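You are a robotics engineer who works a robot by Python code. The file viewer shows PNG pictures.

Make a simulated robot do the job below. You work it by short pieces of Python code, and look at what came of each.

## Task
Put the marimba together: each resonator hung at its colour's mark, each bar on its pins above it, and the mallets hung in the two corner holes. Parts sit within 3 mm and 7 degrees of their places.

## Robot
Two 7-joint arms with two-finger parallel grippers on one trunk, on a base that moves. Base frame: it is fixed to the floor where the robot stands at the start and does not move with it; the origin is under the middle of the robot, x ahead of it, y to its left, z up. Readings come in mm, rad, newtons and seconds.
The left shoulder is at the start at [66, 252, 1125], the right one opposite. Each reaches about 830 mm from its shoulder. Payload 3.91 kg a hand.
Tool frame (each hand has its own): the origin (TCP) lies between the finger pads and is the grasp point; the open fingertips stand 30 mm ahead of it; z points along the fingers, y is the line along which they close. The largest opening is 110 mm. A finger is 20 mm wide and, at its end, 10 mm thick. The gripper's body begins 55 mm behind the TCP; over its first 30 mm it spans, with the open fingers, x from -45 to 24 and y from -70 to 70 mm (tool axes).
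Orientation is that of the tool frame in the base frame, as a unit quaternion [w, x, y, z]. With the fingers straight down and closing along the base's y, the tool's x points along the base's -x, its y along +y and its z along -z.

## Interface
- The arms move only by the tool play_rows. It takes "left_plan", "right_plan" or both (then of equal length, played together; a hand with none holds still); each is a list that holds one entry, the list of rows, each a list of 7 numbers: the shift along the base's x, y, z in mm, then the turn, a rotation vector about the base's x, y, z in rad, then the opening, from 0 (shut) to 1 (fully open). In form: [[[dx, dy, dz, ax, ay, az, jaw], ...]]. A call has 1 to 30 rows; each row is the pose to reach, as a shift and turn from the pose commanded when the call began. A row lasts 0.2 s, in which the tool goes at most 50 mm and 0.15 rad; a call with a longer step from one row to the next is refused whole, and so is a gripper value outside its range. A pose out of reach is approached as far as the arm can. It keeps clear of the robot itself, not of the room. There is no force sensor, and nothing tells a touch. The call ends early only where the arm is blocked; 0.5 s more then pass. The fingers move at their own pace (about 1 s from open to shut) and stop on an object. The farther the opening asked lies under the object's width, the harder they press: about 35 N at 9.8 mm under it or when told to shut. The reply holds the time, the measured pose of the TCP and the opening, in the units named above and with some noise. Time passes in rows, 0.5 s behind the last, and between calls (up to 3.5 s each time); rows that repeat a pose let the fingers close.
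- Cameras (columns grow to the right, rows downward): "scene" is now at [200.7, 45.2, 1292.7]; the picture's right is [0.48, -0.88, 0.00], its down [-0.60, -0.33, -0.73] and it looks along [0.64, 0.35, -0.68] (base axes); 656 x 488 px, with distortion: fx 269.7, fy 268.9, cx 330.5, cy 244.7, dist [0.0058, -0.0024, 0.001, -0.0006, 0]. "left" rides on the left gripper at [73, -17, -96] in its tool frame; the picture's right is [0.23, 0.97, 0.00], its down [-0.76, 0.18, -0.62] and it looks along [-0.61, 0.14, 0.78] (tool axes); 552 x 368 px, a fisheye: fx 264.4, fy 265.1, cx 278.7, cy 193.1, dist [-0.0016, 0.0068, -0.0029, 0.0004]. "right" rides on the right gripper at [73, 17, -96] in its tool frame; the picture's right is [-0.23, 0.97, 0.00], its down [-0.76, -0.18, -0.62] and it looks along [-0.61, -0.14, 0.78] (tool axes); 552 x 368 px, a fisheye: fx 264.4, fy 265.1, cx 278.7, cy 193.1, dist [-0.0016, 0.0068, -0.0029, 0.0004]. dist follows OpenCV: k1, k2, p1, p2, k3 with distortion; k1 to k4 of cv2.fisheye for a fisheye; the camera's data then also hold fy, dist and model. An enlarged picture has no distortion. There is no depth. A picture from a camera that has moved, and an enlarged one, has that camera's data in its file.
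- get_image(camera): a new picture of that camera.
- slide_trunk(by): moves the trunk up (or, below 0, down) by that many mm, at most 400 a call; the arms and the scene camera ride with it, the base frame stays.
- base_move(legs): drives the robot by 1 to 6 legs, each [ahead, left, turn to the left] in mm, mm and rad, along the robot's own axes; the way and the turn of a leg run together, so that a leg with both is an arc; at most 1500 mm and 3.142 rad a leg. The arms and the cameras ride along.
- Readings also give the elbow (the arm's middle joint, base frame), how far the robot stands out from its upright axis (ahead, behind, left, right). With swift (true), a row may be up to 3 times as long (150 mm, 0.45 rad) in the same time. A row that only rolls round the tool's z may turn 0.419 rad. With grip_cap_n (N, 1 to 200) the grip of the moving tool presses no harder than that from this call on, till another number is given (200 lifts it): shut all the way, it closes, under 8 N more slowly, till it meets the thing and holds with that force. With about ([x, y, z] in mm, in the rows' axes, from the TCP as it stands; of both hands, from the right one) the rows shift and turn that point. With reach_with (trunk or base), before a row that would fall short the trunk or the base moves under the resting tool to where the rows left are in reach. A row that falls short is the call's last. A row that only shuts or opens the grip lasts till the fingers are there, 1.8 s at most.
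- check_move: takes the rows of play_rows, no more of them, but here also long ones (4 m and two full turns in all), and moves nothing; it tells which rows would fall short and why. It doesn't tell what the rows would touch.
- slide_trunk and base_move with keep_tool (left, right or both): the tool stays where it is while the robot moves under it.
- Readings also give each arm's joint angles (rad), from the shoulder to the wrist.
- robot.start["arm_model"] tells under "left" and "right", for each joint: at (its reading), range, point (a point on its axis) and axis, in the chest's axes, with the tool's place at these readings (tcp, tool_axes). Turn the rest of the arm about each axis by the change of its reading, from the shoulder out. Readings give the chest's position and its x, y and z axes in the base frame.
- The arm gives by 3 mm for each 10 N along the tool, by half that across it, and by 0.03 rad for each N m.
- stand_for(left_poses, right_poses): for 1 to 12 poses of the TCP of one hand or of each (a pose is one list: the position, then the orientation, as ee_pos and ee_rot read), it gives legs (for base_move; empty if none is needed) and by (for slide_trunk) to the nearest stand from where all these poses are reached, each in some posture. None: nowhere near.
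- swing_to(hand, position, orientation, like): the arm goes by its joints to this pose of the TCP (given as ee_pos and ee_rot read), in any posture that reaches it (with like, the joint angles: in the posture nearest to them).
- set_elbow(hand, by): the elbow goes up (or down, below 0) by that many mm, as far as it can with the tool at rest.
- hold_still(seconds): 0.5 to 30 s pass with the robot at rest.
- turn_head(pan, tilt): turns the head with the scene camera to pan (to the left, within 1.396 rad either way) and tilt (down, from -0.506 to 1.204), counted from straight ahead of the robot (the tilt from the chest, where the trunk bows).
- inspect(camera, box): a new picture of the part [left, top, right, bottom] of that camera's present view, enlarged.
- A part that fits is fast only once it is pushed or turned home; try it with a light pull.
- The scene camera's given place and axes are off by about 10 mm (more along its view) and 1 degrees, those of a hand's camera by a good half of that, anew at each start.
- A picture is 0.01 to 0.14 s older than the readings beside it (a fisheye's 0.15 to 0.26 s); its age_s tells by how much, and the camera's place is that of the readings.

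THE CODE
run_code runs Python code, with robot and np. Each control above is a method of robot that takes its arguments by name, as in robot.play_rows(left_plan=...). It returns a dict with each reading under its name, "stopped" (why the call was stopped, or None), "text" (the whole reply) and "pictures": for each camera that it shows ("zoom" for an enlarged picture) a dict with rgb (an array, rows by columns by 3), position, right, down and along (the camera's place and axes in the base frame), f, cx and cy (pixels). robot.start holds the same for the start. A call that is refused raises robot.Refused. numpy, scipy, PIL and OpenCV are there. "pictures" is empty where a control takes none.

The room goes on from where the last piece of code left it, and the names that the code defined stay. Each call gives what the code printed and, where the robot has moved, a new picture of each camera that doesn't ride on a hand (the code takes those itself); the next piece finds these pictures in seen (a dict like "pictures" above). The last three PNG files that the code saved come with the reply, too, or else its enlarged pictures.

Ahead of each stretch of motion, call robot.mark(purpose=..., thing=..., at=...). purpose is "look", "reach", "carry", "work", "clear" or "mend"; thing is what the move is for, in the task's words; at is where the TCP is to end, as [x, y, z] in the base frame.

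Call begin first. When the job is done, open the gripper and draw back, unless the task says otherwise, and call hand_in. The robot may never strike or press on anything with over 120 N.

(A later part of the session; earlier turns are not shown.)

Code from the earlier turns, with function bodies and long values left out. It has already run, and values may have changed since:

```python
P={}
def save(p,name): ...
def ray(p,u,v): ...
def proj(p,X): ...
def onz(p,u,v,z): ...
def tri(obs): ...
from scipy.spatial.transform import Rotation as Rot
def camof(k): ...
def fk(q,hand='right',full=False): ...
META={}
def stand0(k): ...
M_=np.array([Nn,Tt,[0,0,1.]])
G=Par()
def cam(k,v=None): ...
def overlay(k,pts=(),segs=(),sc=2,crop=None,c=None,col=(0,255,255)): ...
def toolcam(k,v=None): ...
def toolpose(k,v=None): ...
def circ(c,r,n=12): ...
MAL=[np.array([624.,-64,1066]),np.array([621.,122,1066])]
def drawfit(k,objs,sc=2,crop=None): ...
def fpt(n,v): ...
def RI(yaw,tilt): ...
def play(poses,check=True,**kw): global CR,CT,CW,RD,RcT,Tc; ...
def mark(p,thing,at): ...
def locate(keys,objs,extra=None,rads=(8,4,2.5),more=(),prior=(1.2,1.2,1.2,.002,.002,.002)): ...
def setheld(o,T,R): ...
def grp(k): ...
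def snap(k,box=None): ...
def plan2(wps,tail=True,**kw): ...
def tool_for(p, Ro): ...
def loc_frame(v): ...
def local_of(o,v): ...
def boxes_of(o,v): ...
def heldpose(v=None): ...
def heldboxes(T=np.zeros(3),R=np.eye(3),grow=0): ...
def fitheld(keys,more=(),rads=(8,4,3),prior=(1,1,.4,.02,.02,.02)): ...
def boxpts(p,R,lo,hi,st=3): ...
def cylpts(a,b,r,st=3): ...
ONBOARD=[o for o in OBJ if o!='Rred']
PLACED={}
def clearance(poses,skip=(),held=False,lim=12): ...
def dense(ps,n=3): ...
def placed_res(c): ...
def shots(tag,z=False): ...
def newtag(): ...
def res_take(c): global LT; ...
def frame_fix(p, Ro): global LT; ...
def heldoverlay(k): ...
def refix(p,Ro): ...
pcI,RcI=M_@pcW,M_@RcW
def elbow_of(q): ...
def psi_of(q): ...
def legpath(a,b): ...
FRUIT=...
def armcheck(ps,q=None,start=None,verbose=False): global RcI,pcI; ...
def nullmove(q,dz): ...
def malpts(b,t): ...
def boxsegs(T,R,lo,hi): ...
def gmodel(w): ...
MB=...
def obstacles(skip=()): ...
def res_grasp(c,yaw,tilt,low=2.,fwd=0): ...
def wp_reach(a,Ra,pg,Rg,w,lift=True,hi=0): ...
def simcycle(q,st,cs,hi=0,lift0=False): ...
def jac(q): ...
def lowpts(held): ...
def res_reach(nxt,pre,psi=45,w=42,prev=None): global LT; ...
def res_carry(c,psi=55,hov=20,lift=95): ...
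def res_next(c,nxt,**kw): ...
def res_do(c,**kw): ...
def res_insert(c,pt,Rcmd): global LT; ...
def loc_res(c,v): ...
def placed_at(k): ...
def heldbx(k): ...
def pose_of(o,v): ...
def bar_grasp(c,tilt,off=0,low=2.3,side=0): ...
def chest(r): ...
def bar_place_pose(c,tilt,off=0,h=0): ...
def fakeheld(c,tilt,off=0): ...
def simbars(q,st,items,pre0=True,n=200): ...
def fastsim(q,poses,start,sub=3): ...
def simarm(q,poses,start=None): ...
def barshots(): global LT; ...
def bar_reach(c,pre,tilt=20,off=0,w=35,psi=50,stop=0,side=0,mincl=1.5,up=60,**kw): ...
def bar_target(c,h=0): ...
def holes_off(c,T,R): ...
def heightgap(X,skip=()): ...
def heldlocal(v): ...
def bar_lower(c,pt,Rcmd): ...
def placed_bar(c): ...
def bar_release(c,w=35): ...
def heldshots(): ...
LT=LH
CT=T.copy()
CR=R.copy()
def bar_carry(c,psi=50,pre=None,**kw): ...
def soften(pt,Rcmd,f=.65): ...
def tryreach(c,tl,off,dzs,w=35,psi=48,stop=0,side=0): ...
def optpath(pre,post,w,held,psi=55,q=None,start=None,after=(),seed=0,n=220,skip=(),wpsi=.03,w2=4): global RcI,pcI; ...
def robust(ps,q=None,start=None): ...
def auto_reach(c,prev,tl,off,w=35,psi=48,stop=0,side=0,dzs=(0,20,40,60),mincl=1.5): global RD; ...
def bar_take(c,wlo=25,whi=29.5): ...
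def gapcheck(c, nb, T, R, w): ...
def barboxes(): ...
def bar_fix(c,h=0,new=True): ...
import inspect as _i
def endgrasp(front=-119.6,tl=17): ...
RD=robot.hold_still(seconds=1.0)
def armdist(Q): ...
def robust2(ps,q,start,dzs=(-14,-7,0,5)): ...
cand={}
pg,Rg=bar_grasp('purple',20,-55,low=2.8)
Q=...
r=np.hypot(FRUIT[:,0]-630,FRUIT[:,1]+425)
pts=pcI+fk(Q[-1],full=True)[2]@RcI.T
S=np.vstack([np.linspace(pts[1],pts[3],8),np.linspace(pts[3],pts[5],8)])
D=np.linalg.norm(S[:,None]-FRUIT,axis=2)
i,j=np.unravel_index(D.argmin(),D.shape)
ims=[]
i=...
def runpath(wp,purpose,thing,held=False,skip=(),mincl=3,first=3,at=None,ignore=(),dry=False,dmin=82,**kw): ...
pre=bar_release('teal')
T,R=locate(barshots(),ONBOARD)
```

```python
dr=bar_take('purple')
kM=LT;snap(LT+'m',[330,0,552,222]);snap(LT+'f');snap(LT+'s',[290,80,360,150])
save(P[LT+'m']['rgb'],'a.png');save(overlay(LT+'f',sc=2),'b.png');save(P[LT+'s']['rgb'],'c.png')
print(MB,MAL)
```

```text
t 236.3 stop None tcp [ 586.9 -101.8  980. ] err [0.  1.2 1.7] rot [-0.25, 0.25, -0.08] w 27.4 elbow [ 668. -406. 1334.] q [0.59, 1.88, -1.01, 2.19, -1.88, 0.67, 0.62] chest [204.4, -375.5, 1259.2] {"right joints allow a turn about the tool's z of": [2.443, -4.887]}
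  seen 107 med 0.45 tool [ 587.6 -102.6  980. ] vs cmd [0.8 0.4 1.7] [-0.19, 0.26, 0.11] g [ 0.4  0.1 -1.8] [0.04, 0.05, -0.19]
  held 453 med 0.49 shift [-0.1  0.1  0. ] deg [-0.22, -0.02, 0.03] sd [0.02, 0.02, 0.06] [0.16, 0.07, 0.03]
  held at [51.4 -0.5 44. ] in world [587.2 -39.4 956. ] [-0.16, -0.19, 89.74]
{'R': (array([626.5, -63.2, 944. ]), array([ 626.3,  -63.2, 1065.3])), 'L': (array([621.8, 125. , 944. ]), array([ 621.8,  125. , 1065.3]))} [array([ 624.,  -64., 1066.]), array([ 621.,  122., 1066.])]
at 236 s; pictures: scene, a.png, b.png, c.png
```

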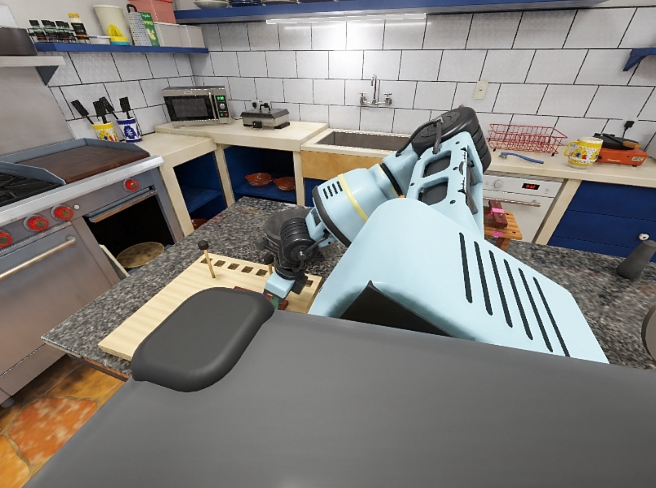

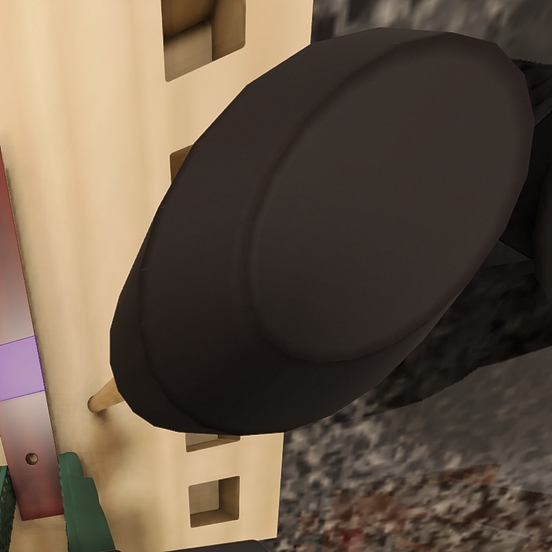

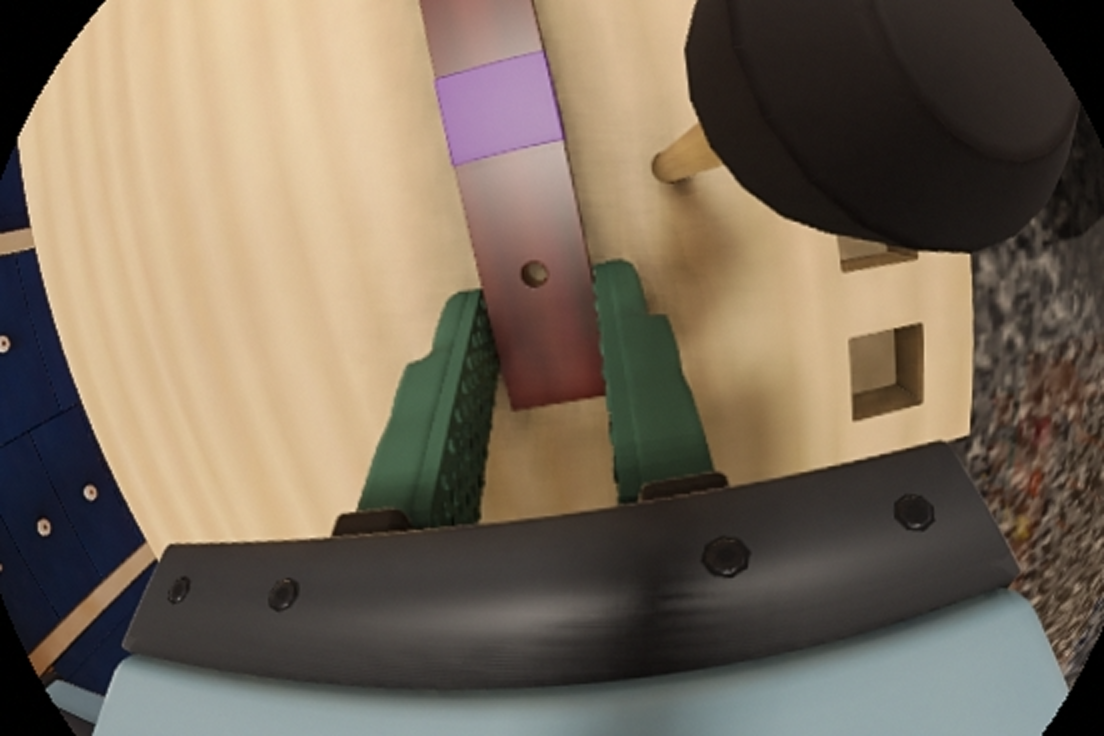

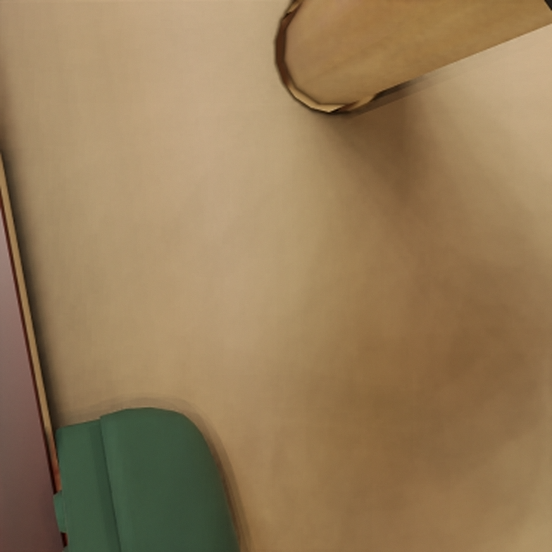

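```python
c='purple';ph,Rh=tool_for(*bar_target(c,27));a=CT.copy();print(ph)
pre=[(a+[-1,0,22],None,None,80),(a+[-10,0,65],None,None,200)]
post=[(ph+[-5,3,30],Rh,None,235),(ph+[0,0,14],Rh,None,90),(ph,Rh,None,55)]
cand={}
for seed in(0,1):
    wp=optpath(pre,post,None,True,psi=52,after=[(ph-[0,0,27],None,None,100)],seed=seed,w2=2)
    ps=runpath(wp,'carry','purple bar',held=True,dry=True);cand[seed]=wp
    Q=armcheck(ps)[0];print(armdist(Q));print(clearance(dense(ps),held=True,lim=25));robust2(ps,np.array(RD['right_joint angles']),(CT,CR))
```

```text
[ 931.1 -548.8 1144.9]
  via [278. -67. 137. 138.  95. -16. 138. 107.] cost 20.72
25 rows {'MR/held': (-5.2, 9), 'pins/held': (6.0, 71)}
  arm: to fruit 87 to parts 148 psi 59 -> 83 q end [1.5, 2.51, -1.47, 1.28, -1.52, 1.27, 0.39] margin 0.05 j 2 max step 0.19
  if the elbow began 5 mm off: [(83, 1.88, 0.19, 0.69), (83, 1.9, 0.19, 0.65)]
  arm: to fruit 87 to parts 148 psi 59 -> 83 q end [1.5, 2.51, -1.47, 1.28, -1.52, 1.27, 0.39] margin 0.05 j 2 max step 0.19
[87, 101, 127, 138, 144, 154, 167, 181, 181, 181, 181, 181, 181, 180, 180, 181, 181, 181, 181, 176, 169, 167, 165, 165, 165]
{'MR/held': (-5.2, 12), 'pins/held': (6.0, 74), 'MR/cam': (13.2, 0), 'pins/tip': (15.2, 74), 'pins/tip2': (19.7, 74), 'Bblue/held': (23.4, 74), 'Bpink/held': (23.4, 74), 'MR/rail': (23.9, 3)}
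  (dz,psi,q2min,step,q6min,fruit) [(-14, 83, 1.86, 0.19, 0.73, 85), (-7, 83, 1.88, 0.19, 0.7, 86), (0, 83, 1.89, 0.19, 0.67, 87), (5, 83, 1.9, 0.19, 0.65, 88)]
  via [268. -39. 112.  64. 104. -42. 120. 148.] cost 21.19
24 rows {'MR/held': (-5.4, 9), 'pins/held': (6.0, 68)}
  arm: to fruit 87 to parts 148 psi 59 -> 83 q end [1.5, 2.51, -1.47, 1.28, -1.52, 1.27, 0.39] margin 0.05 j 2 max step 0.22
  if the elbow began 5 mm off: [(83, 1.88, 0.2, 0.69), (83, 1.9, 0.22, 0.65)]
  arm: to fruit 87 to parts 148 psi 59 -> 83 q end [1.5, 2.51, -1.47, 1.28, -1.52, 1.27, 0.39] margin 0.05 j 2 max step 0.22
[87, 100, 125, 137, 143, 153, 166, 180, 180, 180, 179, 178, 177, 178, 181, 181, 181, 181, 176, 169, 167, 165, 165, 165]
{'MR/held': (-5.4, 12), 'pins/held': (6.0, 71), 'MR/cam': (13.2, 0), 'pins/tip': (15.2, 71), 'pins/tip2': (19.7, 71), 'Bblue/held': (23.4, 71), 'Bpink/held': (23.4, 71), 'grey/held': (23.5, 17), 'MR/rail': (23.9, 3)}
  (dz,psi,q2min,step,q6min,fruit) [(-14, 83, 1.86, 0.19, 0.73, 85), (-7, 83, 1.88, 0.19, 0.7, 86), (0, 83, 1.89, 0.22, 0.67, 87), (5, 83, 1.9, 0.22, 0.65, 88)]
at 236 s; pictures: none, as the robot has not moved
```

```python
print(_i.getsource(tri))
def px(k,x,y):
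    u=proj(cam(k),np.array([630,-425,1100.]))[0];x0=int(np.clip(u[0]-170,0,656-340));y0=int(np.clip(u[1]-150,0,488-300));return (x0+(x+.5)/3-.5,y0+(y+.5)/3-.5)
for nm,a1,a2 in[('handle top',(892,84),(831,140)),('lid top',(905,277),(850,291)),('lid left',(832,385),(786,390)),('pestle',(674,322),(680,294))]:
    print(nm,tri([('s1',px('s1',*a1)),('s2',px('s2',*a2))]))
print([(p_[0].round().tolist(),elbow_of(q_).round().tolist()) for p_,q_ in list(zip(ps,Q))[-8:]])
for k,m in META.items():
    if k[-1].isdigit() and (M_@m['T'])[1]<-540: print(k,(M_@m['T']).round(),np.round(m['q'],2).tolist(),elbow_of(np.array(m['q'])).round(),round(psi_of(np.array(m['q']))))
```

```text
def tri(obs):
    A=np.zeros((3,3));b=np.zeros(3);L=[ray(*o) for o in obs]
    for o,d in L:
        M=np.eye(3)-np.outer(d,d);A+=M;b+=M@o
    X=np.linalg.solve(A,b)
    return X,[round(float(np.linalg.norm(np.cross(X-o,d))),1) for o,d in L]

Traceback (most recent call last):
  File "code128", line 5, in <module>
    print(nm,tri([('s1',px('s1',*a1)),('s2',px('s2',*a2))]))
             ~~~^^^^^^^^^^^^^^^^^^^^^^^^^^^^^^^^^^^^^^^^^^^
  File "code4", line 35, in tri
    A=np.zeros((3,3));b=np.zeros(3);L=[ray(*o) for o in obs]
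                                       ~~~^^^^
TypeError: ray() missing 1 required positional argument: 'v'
at 236 s; pictures: none, as the robot has not moved
```

```python
for nm,a1,a2 in[('handle top',(892,84),(831,140)),('lid top',(905,277),(850,291)),('lid left',(832,385),(786,390)),('pestle',(674,322),(680,294))]:
    print(nm,tri([(cam('s1'),*px('s1',*a1)),(cam('s2'),*px('s2',*a2))]))
print([(p_[0].round().tolist(),elbow_of(q_).round().tolist()) for p_,q_ in list(zip(ps,Q))[-8:]])
for k,m in META.items():
    if k[-1].isdigit() and (M_@m['T'])[1]<-540: print(k,(M_@m['T']).round(),np.round(m['q'],2).tolist(),elbow_of(np.array(m['q'])).round(),round(psi_of(np.array(m['q']))))
```

```text
handle top (array([ 757.7, -860. , 1318.7]), [1.4, 1.4])
lid top (array([ 710. , -895.9, 1166.6]), [2.5, 2.5])
lid left (array([ 643.7, -754.5, 1101. ]), [4.7, 4.7])
pestle (array([ 1061.1, -1000.1,  1036.4]), [0.6, 0.6])
[([917.0, -437.0, 1244.0], [566.0, -553.0, 1449.0]), ([918.0, -475.0, 1226.0], [567.0, -592.0, 1408.0]), ([922.0, -511.0, 1200.0], [568.0, -617.0, 1365.0]), ([926.0, -541.0, 1176.0], [568.0, -632.0, 1328.0]), ([930.0, -548.0, 1159.0], [569.0, -633.0, 1319.0]), ([931.0, -549.0, 1148.0], [570.0, -634.0, 1314.0]), ([931.0, -549.0, 1146.0], [570.0, -634.0, 1313.0]), ([931.0, -549.0, 1145.0], [570.0, -634.0, 1313.0])]
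rk22 [ 985. -548. 1177.] [1.1, 2.31, -1.82, 0.72, -0.73, 1.08, -0.09] [ 613. -560. 1367.] 44
rk23 [ 986. -548. 1098.] [1.24, 2.27, -1.97, 0.79, -0.76, 0.93, -0.08] [ 619. -567. 1335.] 43
rk26 [ 987. -595. 1167.] [1.23, 2.3, -1.89, 0.57, -0.73, 1.09, -0.24] [ 616. -570. 1341.] 47
rk27 [ 990. -595. 1097.] [1.36, 2.28, -2.01, 0.63, -0.77, 0.96, -0.22] [ 618. -578. 1312.] 48
rk40 [ 985. -594. 1144.] [1.36, 2.31, -1.62, 0.78, -1.2, 1.18, 0.05] [ 613. -580. 1325.] 68
rk41 [ 985. -595. 1117.] [1.41, 2.32, -1.68, 0.82, -1.21, 1.12, 0.07] [ 612. -586. 1314.] 68
at 236 s; pictures: none, as the robot has not moved
```

```python
pre=[(a+[-1,0,22],None,None,80),(a+[-9,0,100],None,None,220),(a+[0,0,142],None,None,220)]
cand={}
for seed in(0,1):
    wp=optpath(pre,post,None,True,psi=75,wpsi=.01,after=[(ph-[0,0,27],None,None,100)],seed=seed,w2=2)
    ps=runpath(wp,'carry','purple bar',held=True,dry=True);cand[seed]=wp
    Q=armcheck(ps)[0];print(armdist(Q));print(clearance(dense(ps),held=True,lim=25));robust2(ps,np.array(RD['right_joint angles']),(CT,CR))
for p_,q_ in zip(ps,Q): print(p_[0].round(),q_.round(2).tolist(),round(psi_of(q_)))
```

```text
via [-19.  91.   3. -21.  35.  84.  27. -12.] cost 5.43
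22 rows {'pins/held': (6.0, 62)}
  arm: to fruit 87 to parts 148 psi 59 -> 88 q end [1.56, 2.5, -1.44, 1.28, -1.59, 1.32, 0.39] margin 0.05 j 2 max step 0.21
  if the elbow began 5 mm off: [(88, 1.88, 0.21, 0.69), (88, 1.9, 0.21, 0.65)]
  arm: to fruit 87 to parts 148 psi 59 -> 88 q end [1.56, 2.5, -1.44, 1.28, -1.59, 1.32, 0.39] margin 0.05 j 2 max step 0.21
[87, 101, 130, 166, 176, 178, 179, 181, 181, 181, 181, 181, 181, 181, 176, 171, 165, 165, 163, 161, 161, 161]
{'pins/held': (6.0, 65), 'MR/held': (12.7, 13), 'MR/cam': (13.2, 0), 'pins/tip': (15.2, 65), 'pins/tip2': (19.7, 65), 'Bblue/held': (23.4, 65), 'Bpink/held': (23.4, 65), 'MR/rail': (23.9, 3)}
  (dz,psi,q2min,step,q6min,fruit) [(-14, 88, 1.86, 0.18, 0.73, 85), (-7, 88, 1.88, 0.21, 0.7, 86), (0, 88, 1.89, 0.21, 0.67, 87), (5, 88, 1.9, 0.21, 0.65, 88)]
  via [ 54.  32.  24.   2.  31.  77.  26. -12.] cost 5.42
22 rows {'pins/held': (6.0, 62)}
  arm: to fruit 87 to parts 148 psi 59 -> 89 q end [1.57, 2.5, -1.43, 1.28, -1.6, 1.33, 0.39] margin 0.05 j 2 max step 0.2
  if the elbow began 5 mm off: [(89, 1.88, 0.2, 0.69), (89, 1.9, 0.2, 0.65)]
  arm: to fruit 87 to parts 148 psi 59 -> 89 q end [1.57, 2.5, -1.43, 1.28, -1.6, 1.33, 0.39] margin 0.05 j 2 max step 0.2
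[87, 101, 129, 165, 176, 178, 180, 181, 181, 181, 181, 181, 181, 180, 175, 168, 164, 164, 162, 160, 160, 160]
{'pins/held': (6.0, 65), 'MR/held': (13.0, 13), 'MR/cam': (13.2, 0), 'pins/tip': (15.2, 65), 'pins/tip2': (19.7, 65), 'Bblue/held': (23.4, 65), 'Bpink/held': (23.4, 65), 'MR/rail': (23.9, 3)}
  (dz,psi,q2min,step,q6min,fruit) [(-14, 89, 1.86, 0.2, 0.73, 85), (-7, 89, 1.88, 0.2, 0.7, 86), (0, 89, 1.89, 0.2, 0.67, 87), (5, 89, 1.9, 0.2, 0.65, 88)]
[ 587. -103.  983.] [0.59, 1.89, -1.01, 2.2, -1.89, 0.67, 0.62] 59
[ 586. -103. 1000.] [0.61, 1.92, -0.98, 2.22, -1.83, 0.69, 0.59] 60
[ 582. -103. 1035.] [0.64, 1.99, -0.92, 2.25, -1.71, 0.74, 0.54] 61
[ 580. -103. 1077.] [0.69, 2.05, -0.84, 2.27, -1.56, 0.81, 0.46] 63
[ 591. -107. 1113.] [0.74, 2.12, -0.81, 2.25, -1.42, 0.87, 0.37] 64
[ 622. -127. 1129.] [0.8, 2.2, -0.88, 2.21, -1.34, 0.87, 0.32] 63
[ 659. -152. 1138.] [0.85, 2.28, -0.97, 2.17, -1.29, 0.86, 0.29] 61
[ 695. -178. 1147.] [0.89, 2.34, -1.04, 2.11, -1.24, 0.87, 0.26] 60
[ 732. -203. 1157.] [0.92, 2.38, -1.1, 2.03, -1.2, 0.89, 0.23] 60
[ 765. -232. 1165.] [0.94, 2.42, -1.15, 1.95, -1.17, 0.91, 0.22] 60
[ 795. -265. 1171.] [0.96, 2.46, -1.21, 1.88, -1.14, 0.92, 0.22] 59
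[ 825. -299. 1178.] [0.97, 2.48, -1.26, 1.79, -1.12, 0.94, 0.23] 58
[ 849. -336. 1182.] [0.99, 2.5, -1.31, 1.72, -1.1, 0.96, 0.23] 58
[ 865. -378. 1181.] [1.13, 2.51, -1.35, 1.67, -1.22, 1.06, 0.31] 65
[ 881. -420. 1179.] [1.33, 2.51, -1.36, 1.6, -1.38, 1.22, 0.37] 77
[ 896. -463. 1178.] [1.47, 2.51, -1.35, 1.52, -1.5, 1.33, 0.39] 86
[ 911. -505. 1176.] [1.53, 2.51, -1.35, 1.41, -1.57, 1.38, 0.4] 90
[ 925. -540. 1172.] [1.53, 2.51, -1.37, 1.31, -1.58, 1.38, 0.4] 89
[ 930. -548. 1159.] [1.55, 2.5, -1.4, 1.27, -1.59, 1.36, 0.39] 89
[ 931. -549. 1148.] [1.57, 2.5, -1.42, 1.28, -1.6, 1.34, 0.39] 89
[ 931. -549. 1146.] [1.57, 2.5, -1.43, 1.28, -1.6, 1.33, 0.39] 89
[ 931. -549. 1145.] [1.57, 2.5, -1.43, 1.28, -1.6, 1.33, 0.39] 89
at 236 s; pictures: none, as the robot has not moved
```

```python
runpath(cand[0],'carry','purple bar',held=True,mincl=1.5,at=tool_for(*bar_target('purple'))[0])
pt,Rcmd,dr,T,R=bar_fix('purple',.2);print(pt-CT,np.degrees(Rot.from_matrix(Rcmd@CR.T).as_rotvec()))
save(drawfit(LT+'w',['F']),'a.png');save(dr(LT),'b.png')
```

```text
22 rows {'pins/held': (6.0, 62)}
  arm: to fruit 87 to parts 148 psi 59 -> 88 q end [1.56, 2.5, -1.44, 1.28, -1.59, 1.32, 0.39] margin 0.05 j 2 max step 0.21
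  if the elbow began 5 mm off: [(88, 1.88, 0.21, 0.69), (88, 1.9, 0.21, 0.65)]
t 241.0 stop None tcp [ 930.9 -548.8 1144.6] err [-0.2 -0.1 -0.3] rot [-0.0, 0.08, 0.2] w 27.1 elbow [ 572. -598. 1393.] q [1.12, 2.5, -1.69, 1.28, -1.05, 0.96, 0.29] chest [204.5, -375.5, 1259.3] {"right joints allow a turn about the tool's z of": [3.84, -3.316]}
  joints vs forecast 0.54 psi 52
  held 423 med 0.49 shift [-0.1 -0.2  0. ] deg [0.01, -0.15, -0.13] sd [0.02, 0.02, 0.04] [0.11, 0.08, 0.03]
  seen 116 med 0.18 tool [ 931.  -549.3 1145. ] vs cmd [-0.1 -0.6  0.1] [0.08, 0.06, 0.03] g [ 0.8  0.1 -0.1] [0.01, -0.14, 0.14]
  holes vs pin tips [-0.2 -0.8  6.2] [-0.2 -0.6  6. ]
[  0.3   0.7 -26.7] [-0.1  0.1  0.1]
at 241 s; pictures: scene, a.png, b.png
```

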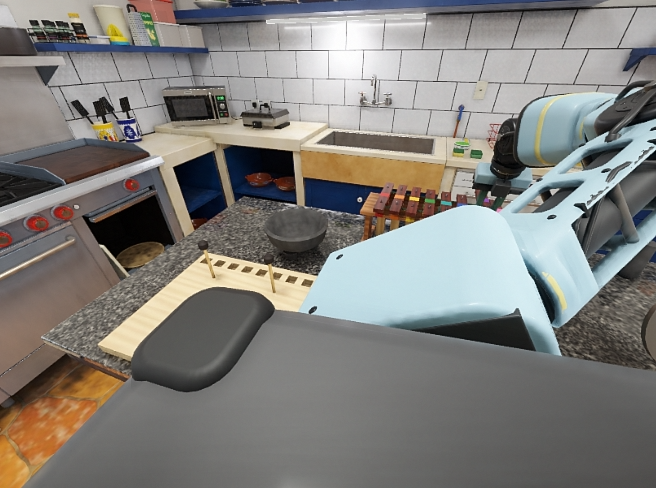

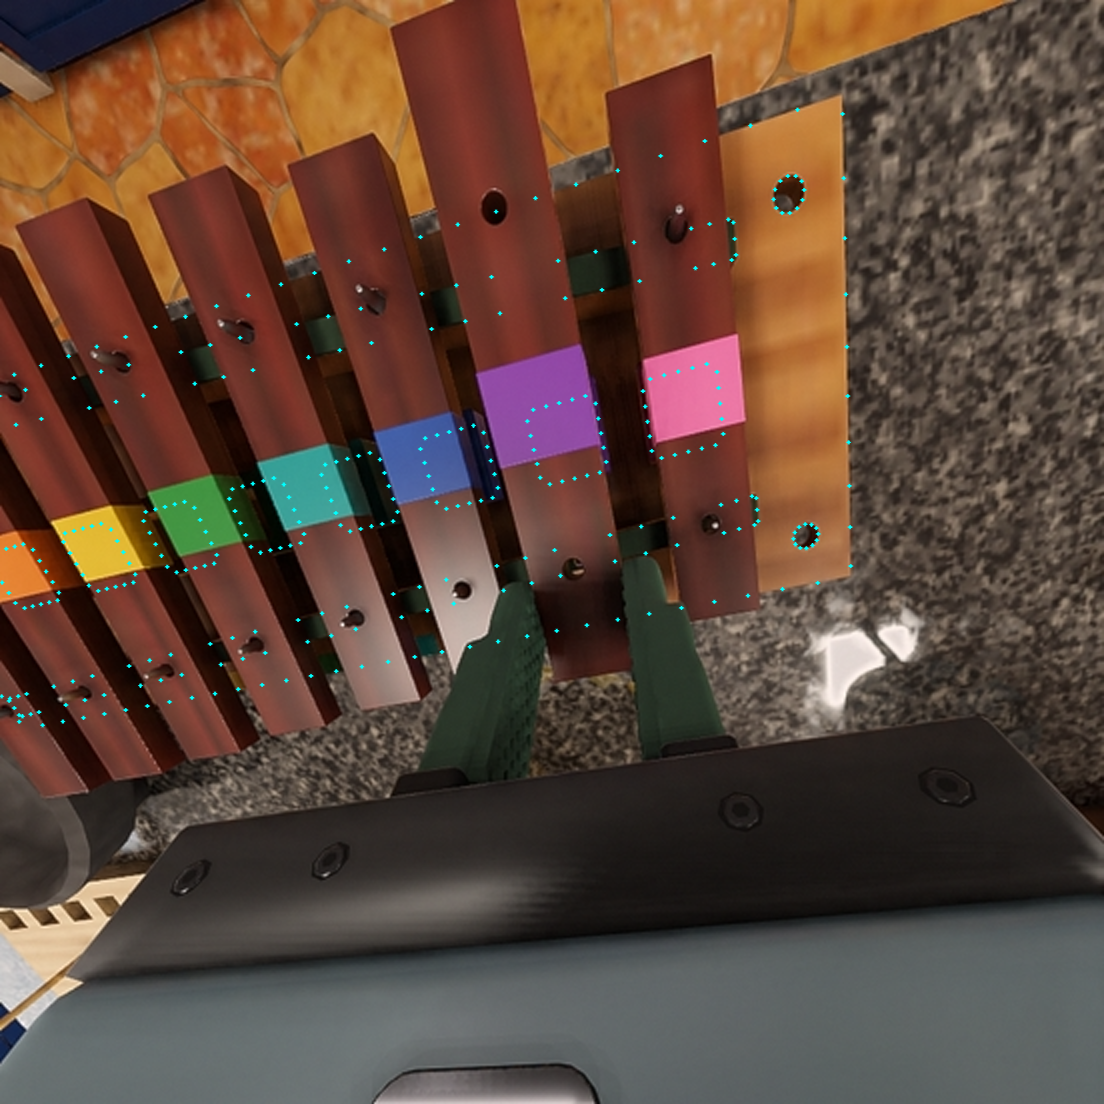

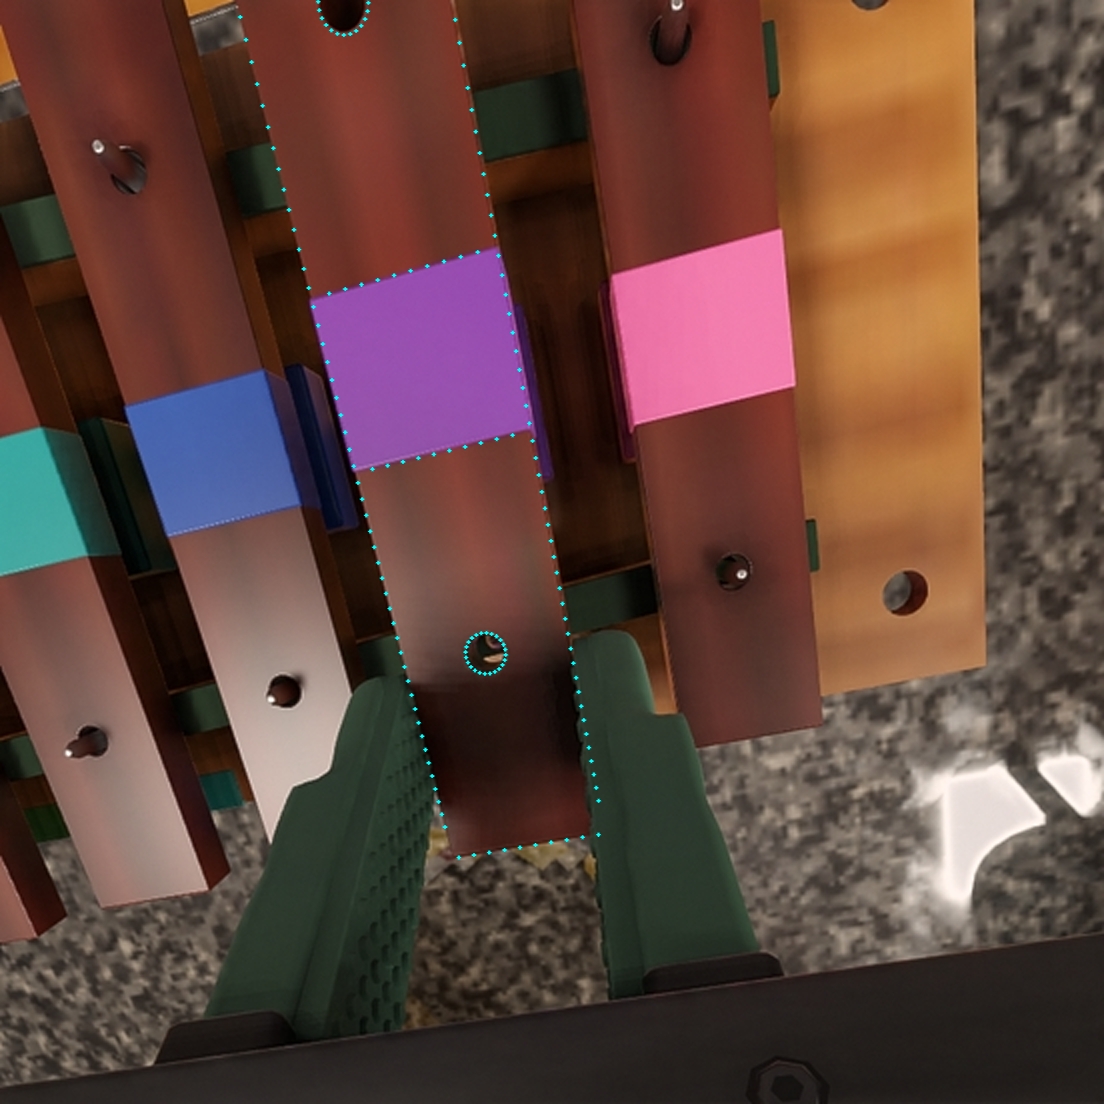

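```python
d,dr=bar_lower('purple',*soften(pt,Rcmd,.75))
kP=LT;snap(LT+'h',[300,20,460,180]);snap(LT+'t',[170,0,310,100])
save(P[LT+'w']['rgb'],'a.png');save(P[LT+'t']['rgb'],'b.png');save(P[LT+'h']['rgb'],'c.png')
```

```text
t 242.7 stop None tcp [ 930.9 -548.9 1118.8] err [-0.4 -0.7  0.6] rot [0.07, 0.01, 0.12] w 27.1 elbow [ 573. -596. 1382.] q [1.15, 2.48, -1.74, 1.29, -1.07, 0.9, 0.3] chest [204.5, -375.6, 1259.3] {"right joints allow a turn about the tool's z of": [3.84, -3.316]}
  held 434 med 0.56 shift [0.1 0.  0. ] deg [0.01, 0.05, 0.01] sd [0.02, 0.02, 0.04] [0.11, 0.08, 0.03]
  seen 114 med 0.15 tool [ 931.3 -548.9 1118.8] vs cmd [-0.  -0.6  0.6] [0.19, -0.07, 0.02] g [ 0.9  0.2 -0.6] [0.06, -0.17, 0.05]
  holes vs pin tips [  0.2  -0.1 -19.9] [  0.2  -0.1 -20.1]
  bar rel place [ 0.2 -0.1  1. ]
at 243 s; pictures: scene, a.png, b.png, c.png
```

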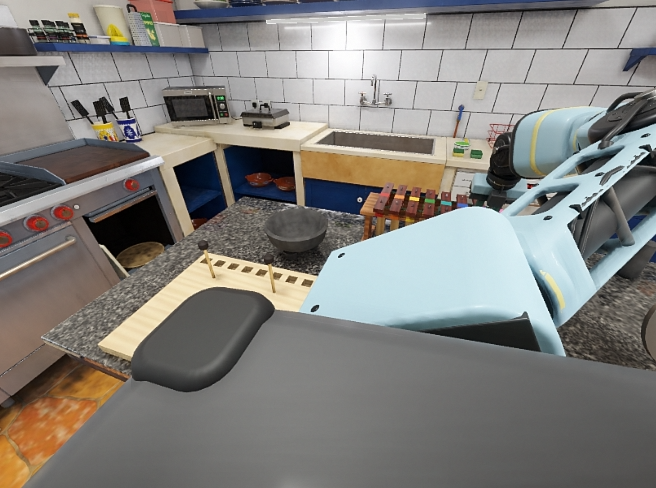

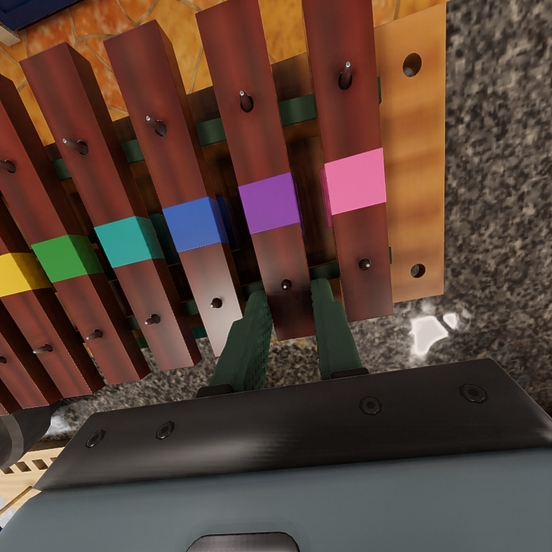

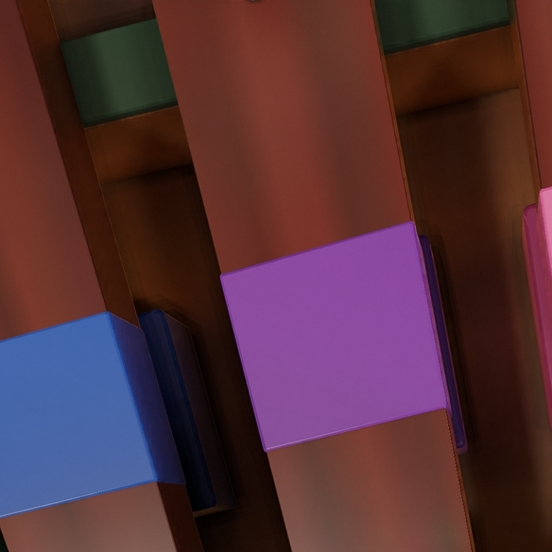

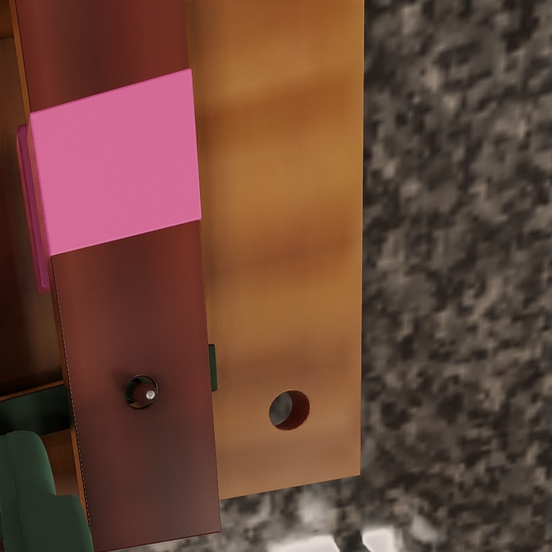

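```python
def ssnap(k,box=None):
    p=dict(robot.get_image(camera='scene')['pictures']['scene'] if box is None else robot.inspect(camera='scene',box=box)['pictures']['zoom']);p['gid']='s%.1f'%RD['t'];P[k]=p;return p
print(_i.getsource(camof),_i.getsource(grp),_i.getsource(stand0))
ssnap('zmL',[180,232,236,288]);ssnap('zmR',[244,246,298,300])
print(P['zmL']['rgb'].shape,P['zmL']['f'])
def mallet_pts(b,L=137,prof=((7,0),(12,4.5),(12,18),(4,22))):
    return np.vstack([circ(b-[0,0,z],r,24)[0] for r,z in prof])
for k,m,fn in[('zmL','L','a.png'),('zmR','R','b.png')]:
    save(overlay(k,[MB[m][0],MB[m][1]],sc=2),fn)
save(overlay(kM+'m',mallet_pts(MB['R'][1]),sc=2),'c.png')
```

```text
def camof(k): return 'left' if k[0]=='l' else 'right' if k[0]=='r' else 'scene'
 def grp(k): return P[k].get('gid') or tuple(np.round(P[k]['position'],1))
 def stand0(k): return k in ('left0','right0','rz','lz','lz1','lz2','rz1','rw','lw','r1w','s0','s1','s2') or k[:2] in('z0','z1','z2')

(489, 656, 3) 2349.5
at 243 s; pictures: a.png, b.png, c.png
```

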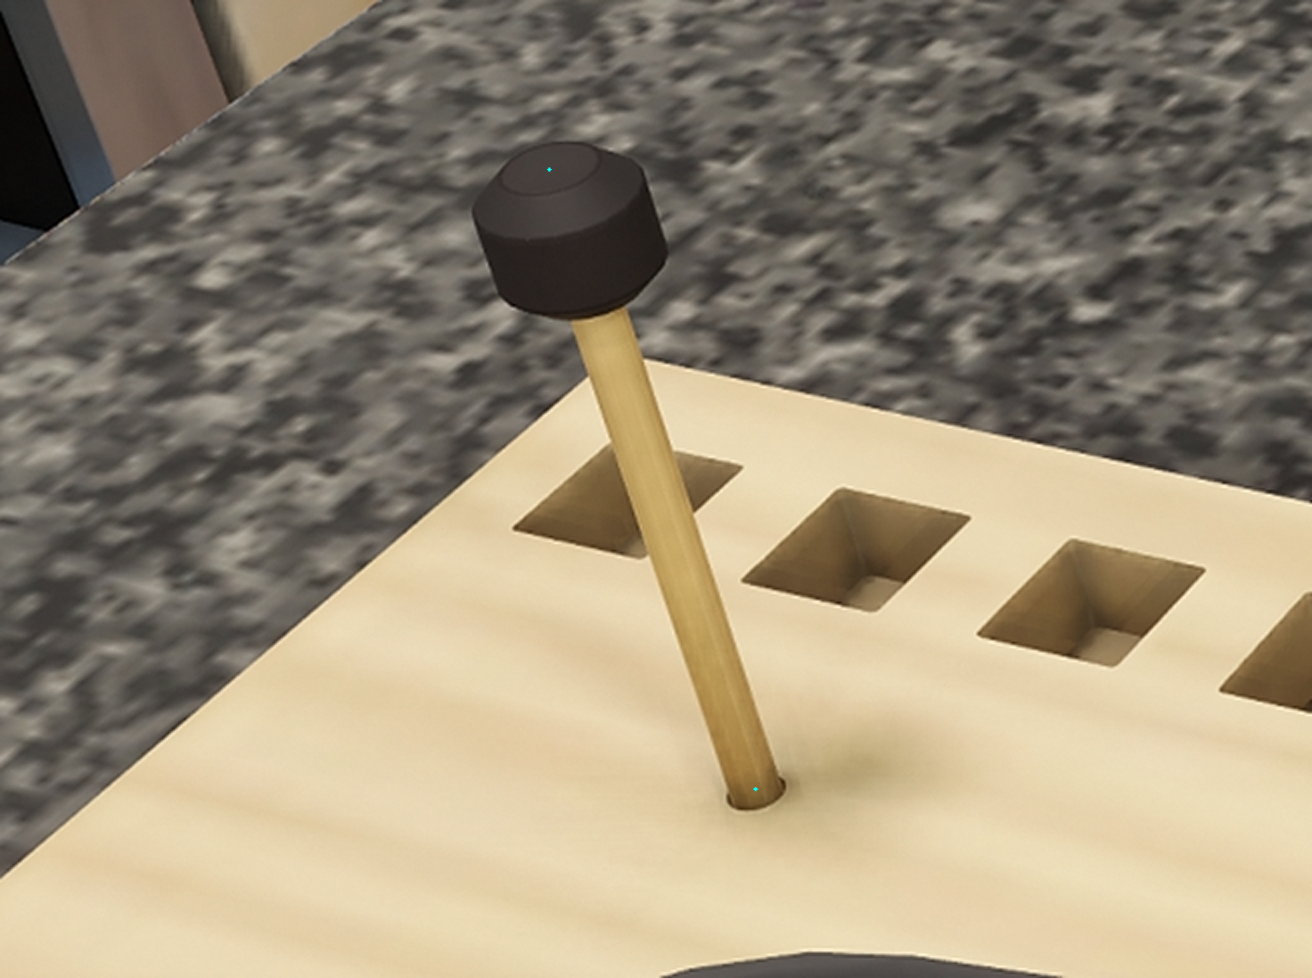

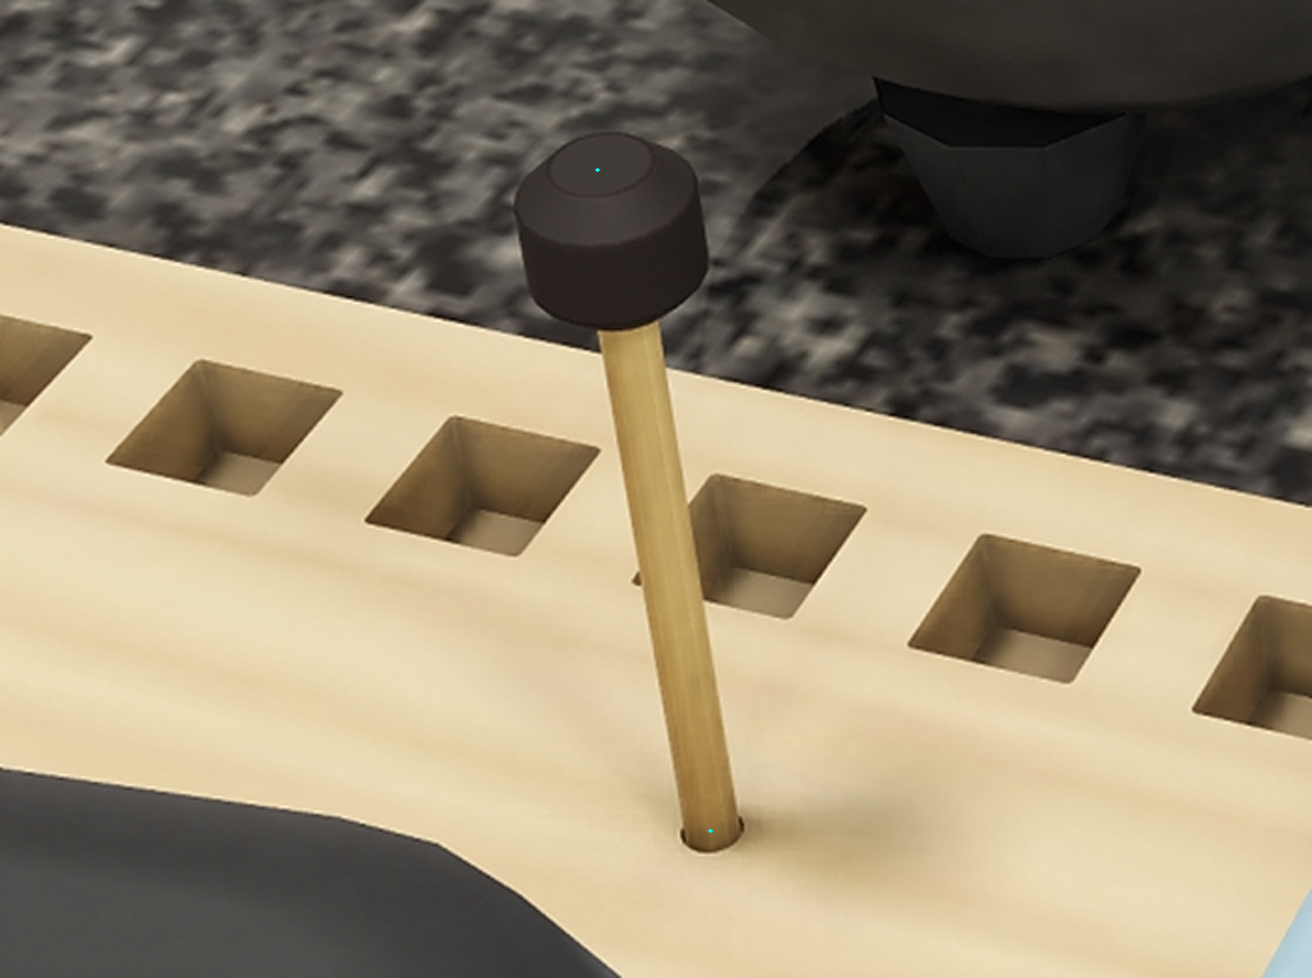

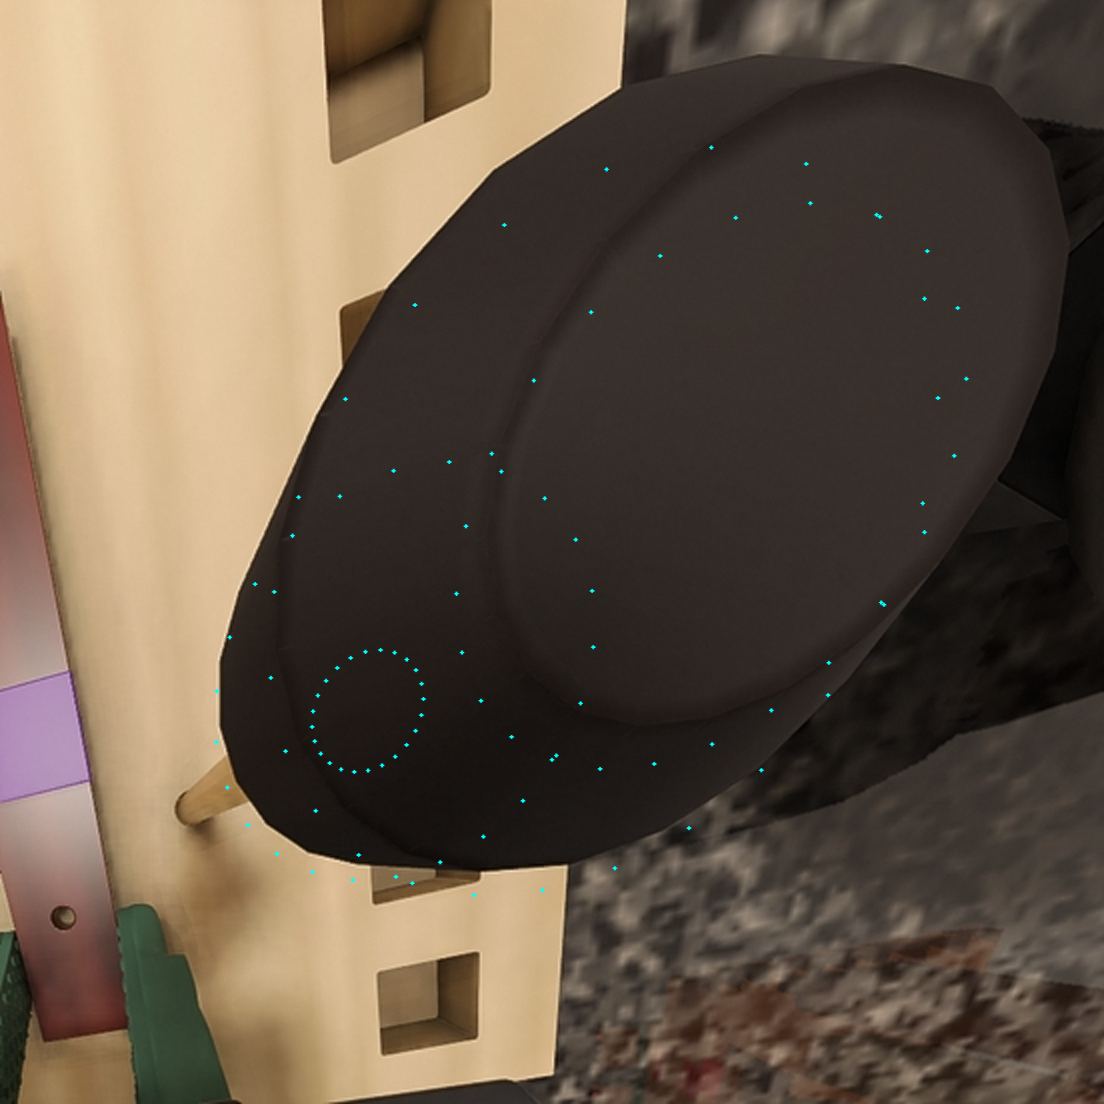

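```python
prof=((6.8,0),(12,4.8),(12,18.2),(6.8,23))
ims=[]
for k,m,cr in[('zmL','L',(220,55,360,185)),('zmR','R',(235,55,375,185))]:
    b=MB[m][1];X=np.vstack([circ(b-[0,0,z],r,36)[0] for r,z in prof]+[circ(b-[0,0,z],4,12)[0] for z in(30,)])
    im=P[k]['rgb'].copy();P['zz']=dict(P[k],rgb=(255*(im/255.)**.55).astype(np.uint8))
    ims.append(overlay('zz',X,sc=5,crop=cr,c=cam(k)))
save(np.hstack(ims),'a.png')
# socket depth: far-left corner top & bottom in zmR
for top,bot in[((716,474),(738,565)),((985,534),(998,626)),((455,416),(478,509))]:
    o,d=ray(cam('zmR'),top[0]/2-.25,top[1]/2-.25);X=o+d*(944-o[2])/d[2]
    zs=np.arange(0,30,.1);e=[np.linalg.norm(proj(cam('zmR'),X-[0,0,z])[0]-np.array(bot)/2+.25) for z in zs];print(X,zs[np.argmin(e)],min(e))
```

```text
[696.9 -25.1 944. ] 19.6 3.7146673616202106
[698.2 -71.9 944. ] 19.5 1.0414421317569438
[695.6  21.8 944. ] 20.1 2.2612535410687506
at 243 s; pictures: a.png
```

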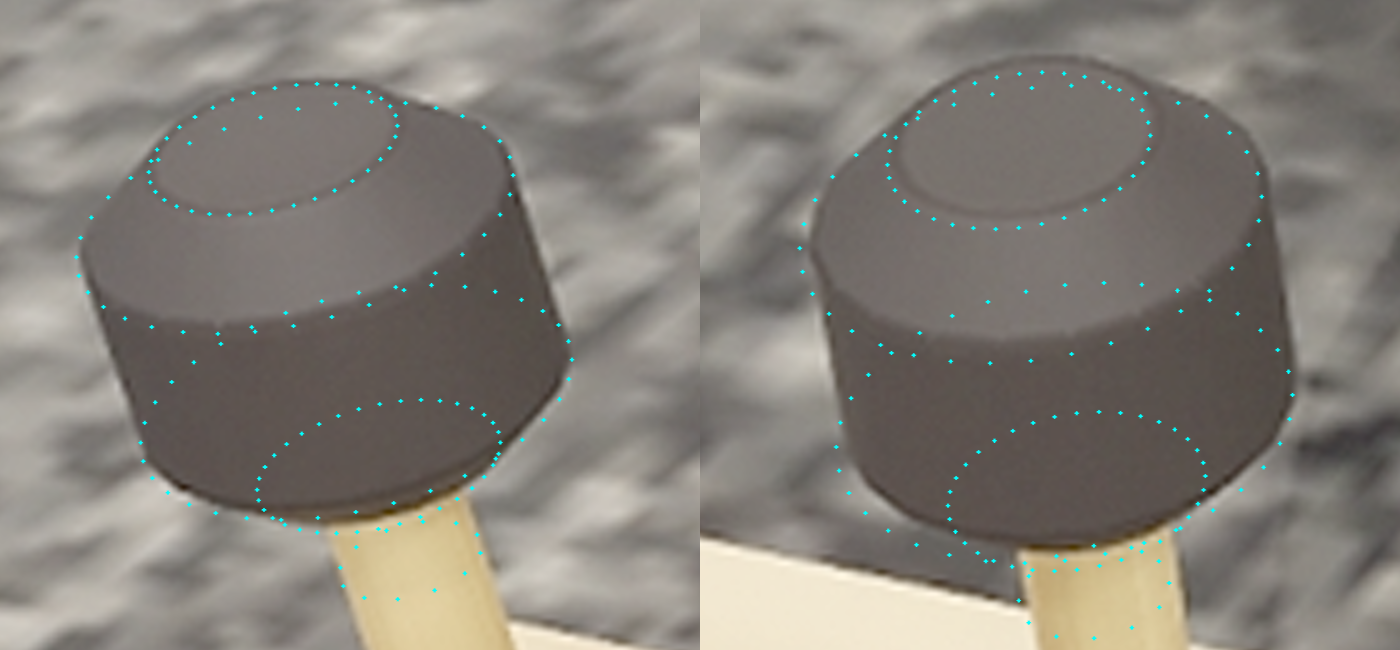

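```python
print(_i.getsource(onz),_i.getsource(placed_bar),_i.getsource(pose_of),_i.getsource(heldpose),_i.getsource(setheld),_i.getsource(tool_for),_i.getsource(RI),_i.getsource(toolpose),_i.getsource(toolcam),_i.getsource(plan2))
ch=cam(kP+'h');F=G.v['F'];print(F)
def onplane(c,u,v,z): o,d=ray(c,u,v);return o+d*(z-o[2])/d[2]
print('pink edge',onplane(ch,190,69,F[2]+32.2),onplane(ch,219,528,F[2]+32.2),'hole N',onplane(ch,289.3,410,F[2]),fpt('mh_N',G.v),fpt('mh_F',G.v))
cw=cam(kP+'w');print('pink far corner',onplane(cw,371,0,F[2]+32.2),'hole F',onplane(cw,413,64.5,F[2]))
```

```text
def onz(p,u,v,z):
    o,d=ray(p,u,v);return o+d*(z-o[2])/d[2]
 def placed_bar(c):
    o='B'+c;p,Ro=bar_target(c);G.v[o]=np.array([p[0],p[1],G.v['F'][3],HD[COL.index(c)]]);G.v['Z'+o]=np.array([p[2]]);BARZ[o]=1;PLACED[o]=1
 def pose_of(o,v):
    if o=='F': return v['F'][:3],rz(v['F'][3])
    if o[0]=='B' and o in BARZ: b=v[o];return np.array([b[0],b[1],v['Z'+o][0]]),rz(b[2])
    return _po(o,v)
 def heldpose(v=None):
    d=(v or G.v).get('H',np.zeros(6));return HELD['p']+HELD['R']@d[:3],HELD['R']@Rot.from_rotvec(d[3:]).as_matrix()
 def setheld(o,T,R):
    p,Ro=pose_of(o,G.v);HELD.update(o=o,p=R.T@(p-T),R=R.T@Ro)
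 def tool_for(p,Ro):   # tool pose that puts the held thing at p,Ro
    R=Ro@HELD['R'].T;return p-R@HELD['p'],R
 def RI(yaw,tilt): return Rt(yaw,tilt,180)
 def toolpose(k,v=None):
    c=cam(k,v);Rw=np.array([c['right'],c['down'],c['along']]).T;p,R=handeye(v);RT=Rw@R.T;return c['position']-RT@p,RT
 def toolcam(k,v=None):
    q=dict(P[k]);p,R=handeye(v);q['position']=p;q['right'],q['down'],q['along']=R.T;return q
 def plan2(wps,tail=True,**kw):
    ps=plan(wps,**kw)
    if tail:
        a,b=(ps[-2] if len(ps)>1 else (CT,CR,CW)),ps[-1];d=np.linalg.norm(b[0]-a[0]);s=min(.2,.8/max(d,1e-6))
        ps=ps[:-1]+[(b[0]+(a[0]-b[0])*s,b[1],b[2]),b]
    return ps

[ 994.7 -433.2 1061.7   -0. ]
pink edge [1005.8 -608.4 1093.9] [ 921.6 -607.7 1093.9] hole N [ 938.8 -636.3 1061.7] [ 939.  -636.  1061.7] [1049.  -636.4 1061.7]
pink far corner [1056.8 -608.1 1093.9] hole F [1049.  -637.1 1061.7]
at 243 s; pictures: none, as the robot has not moved
```

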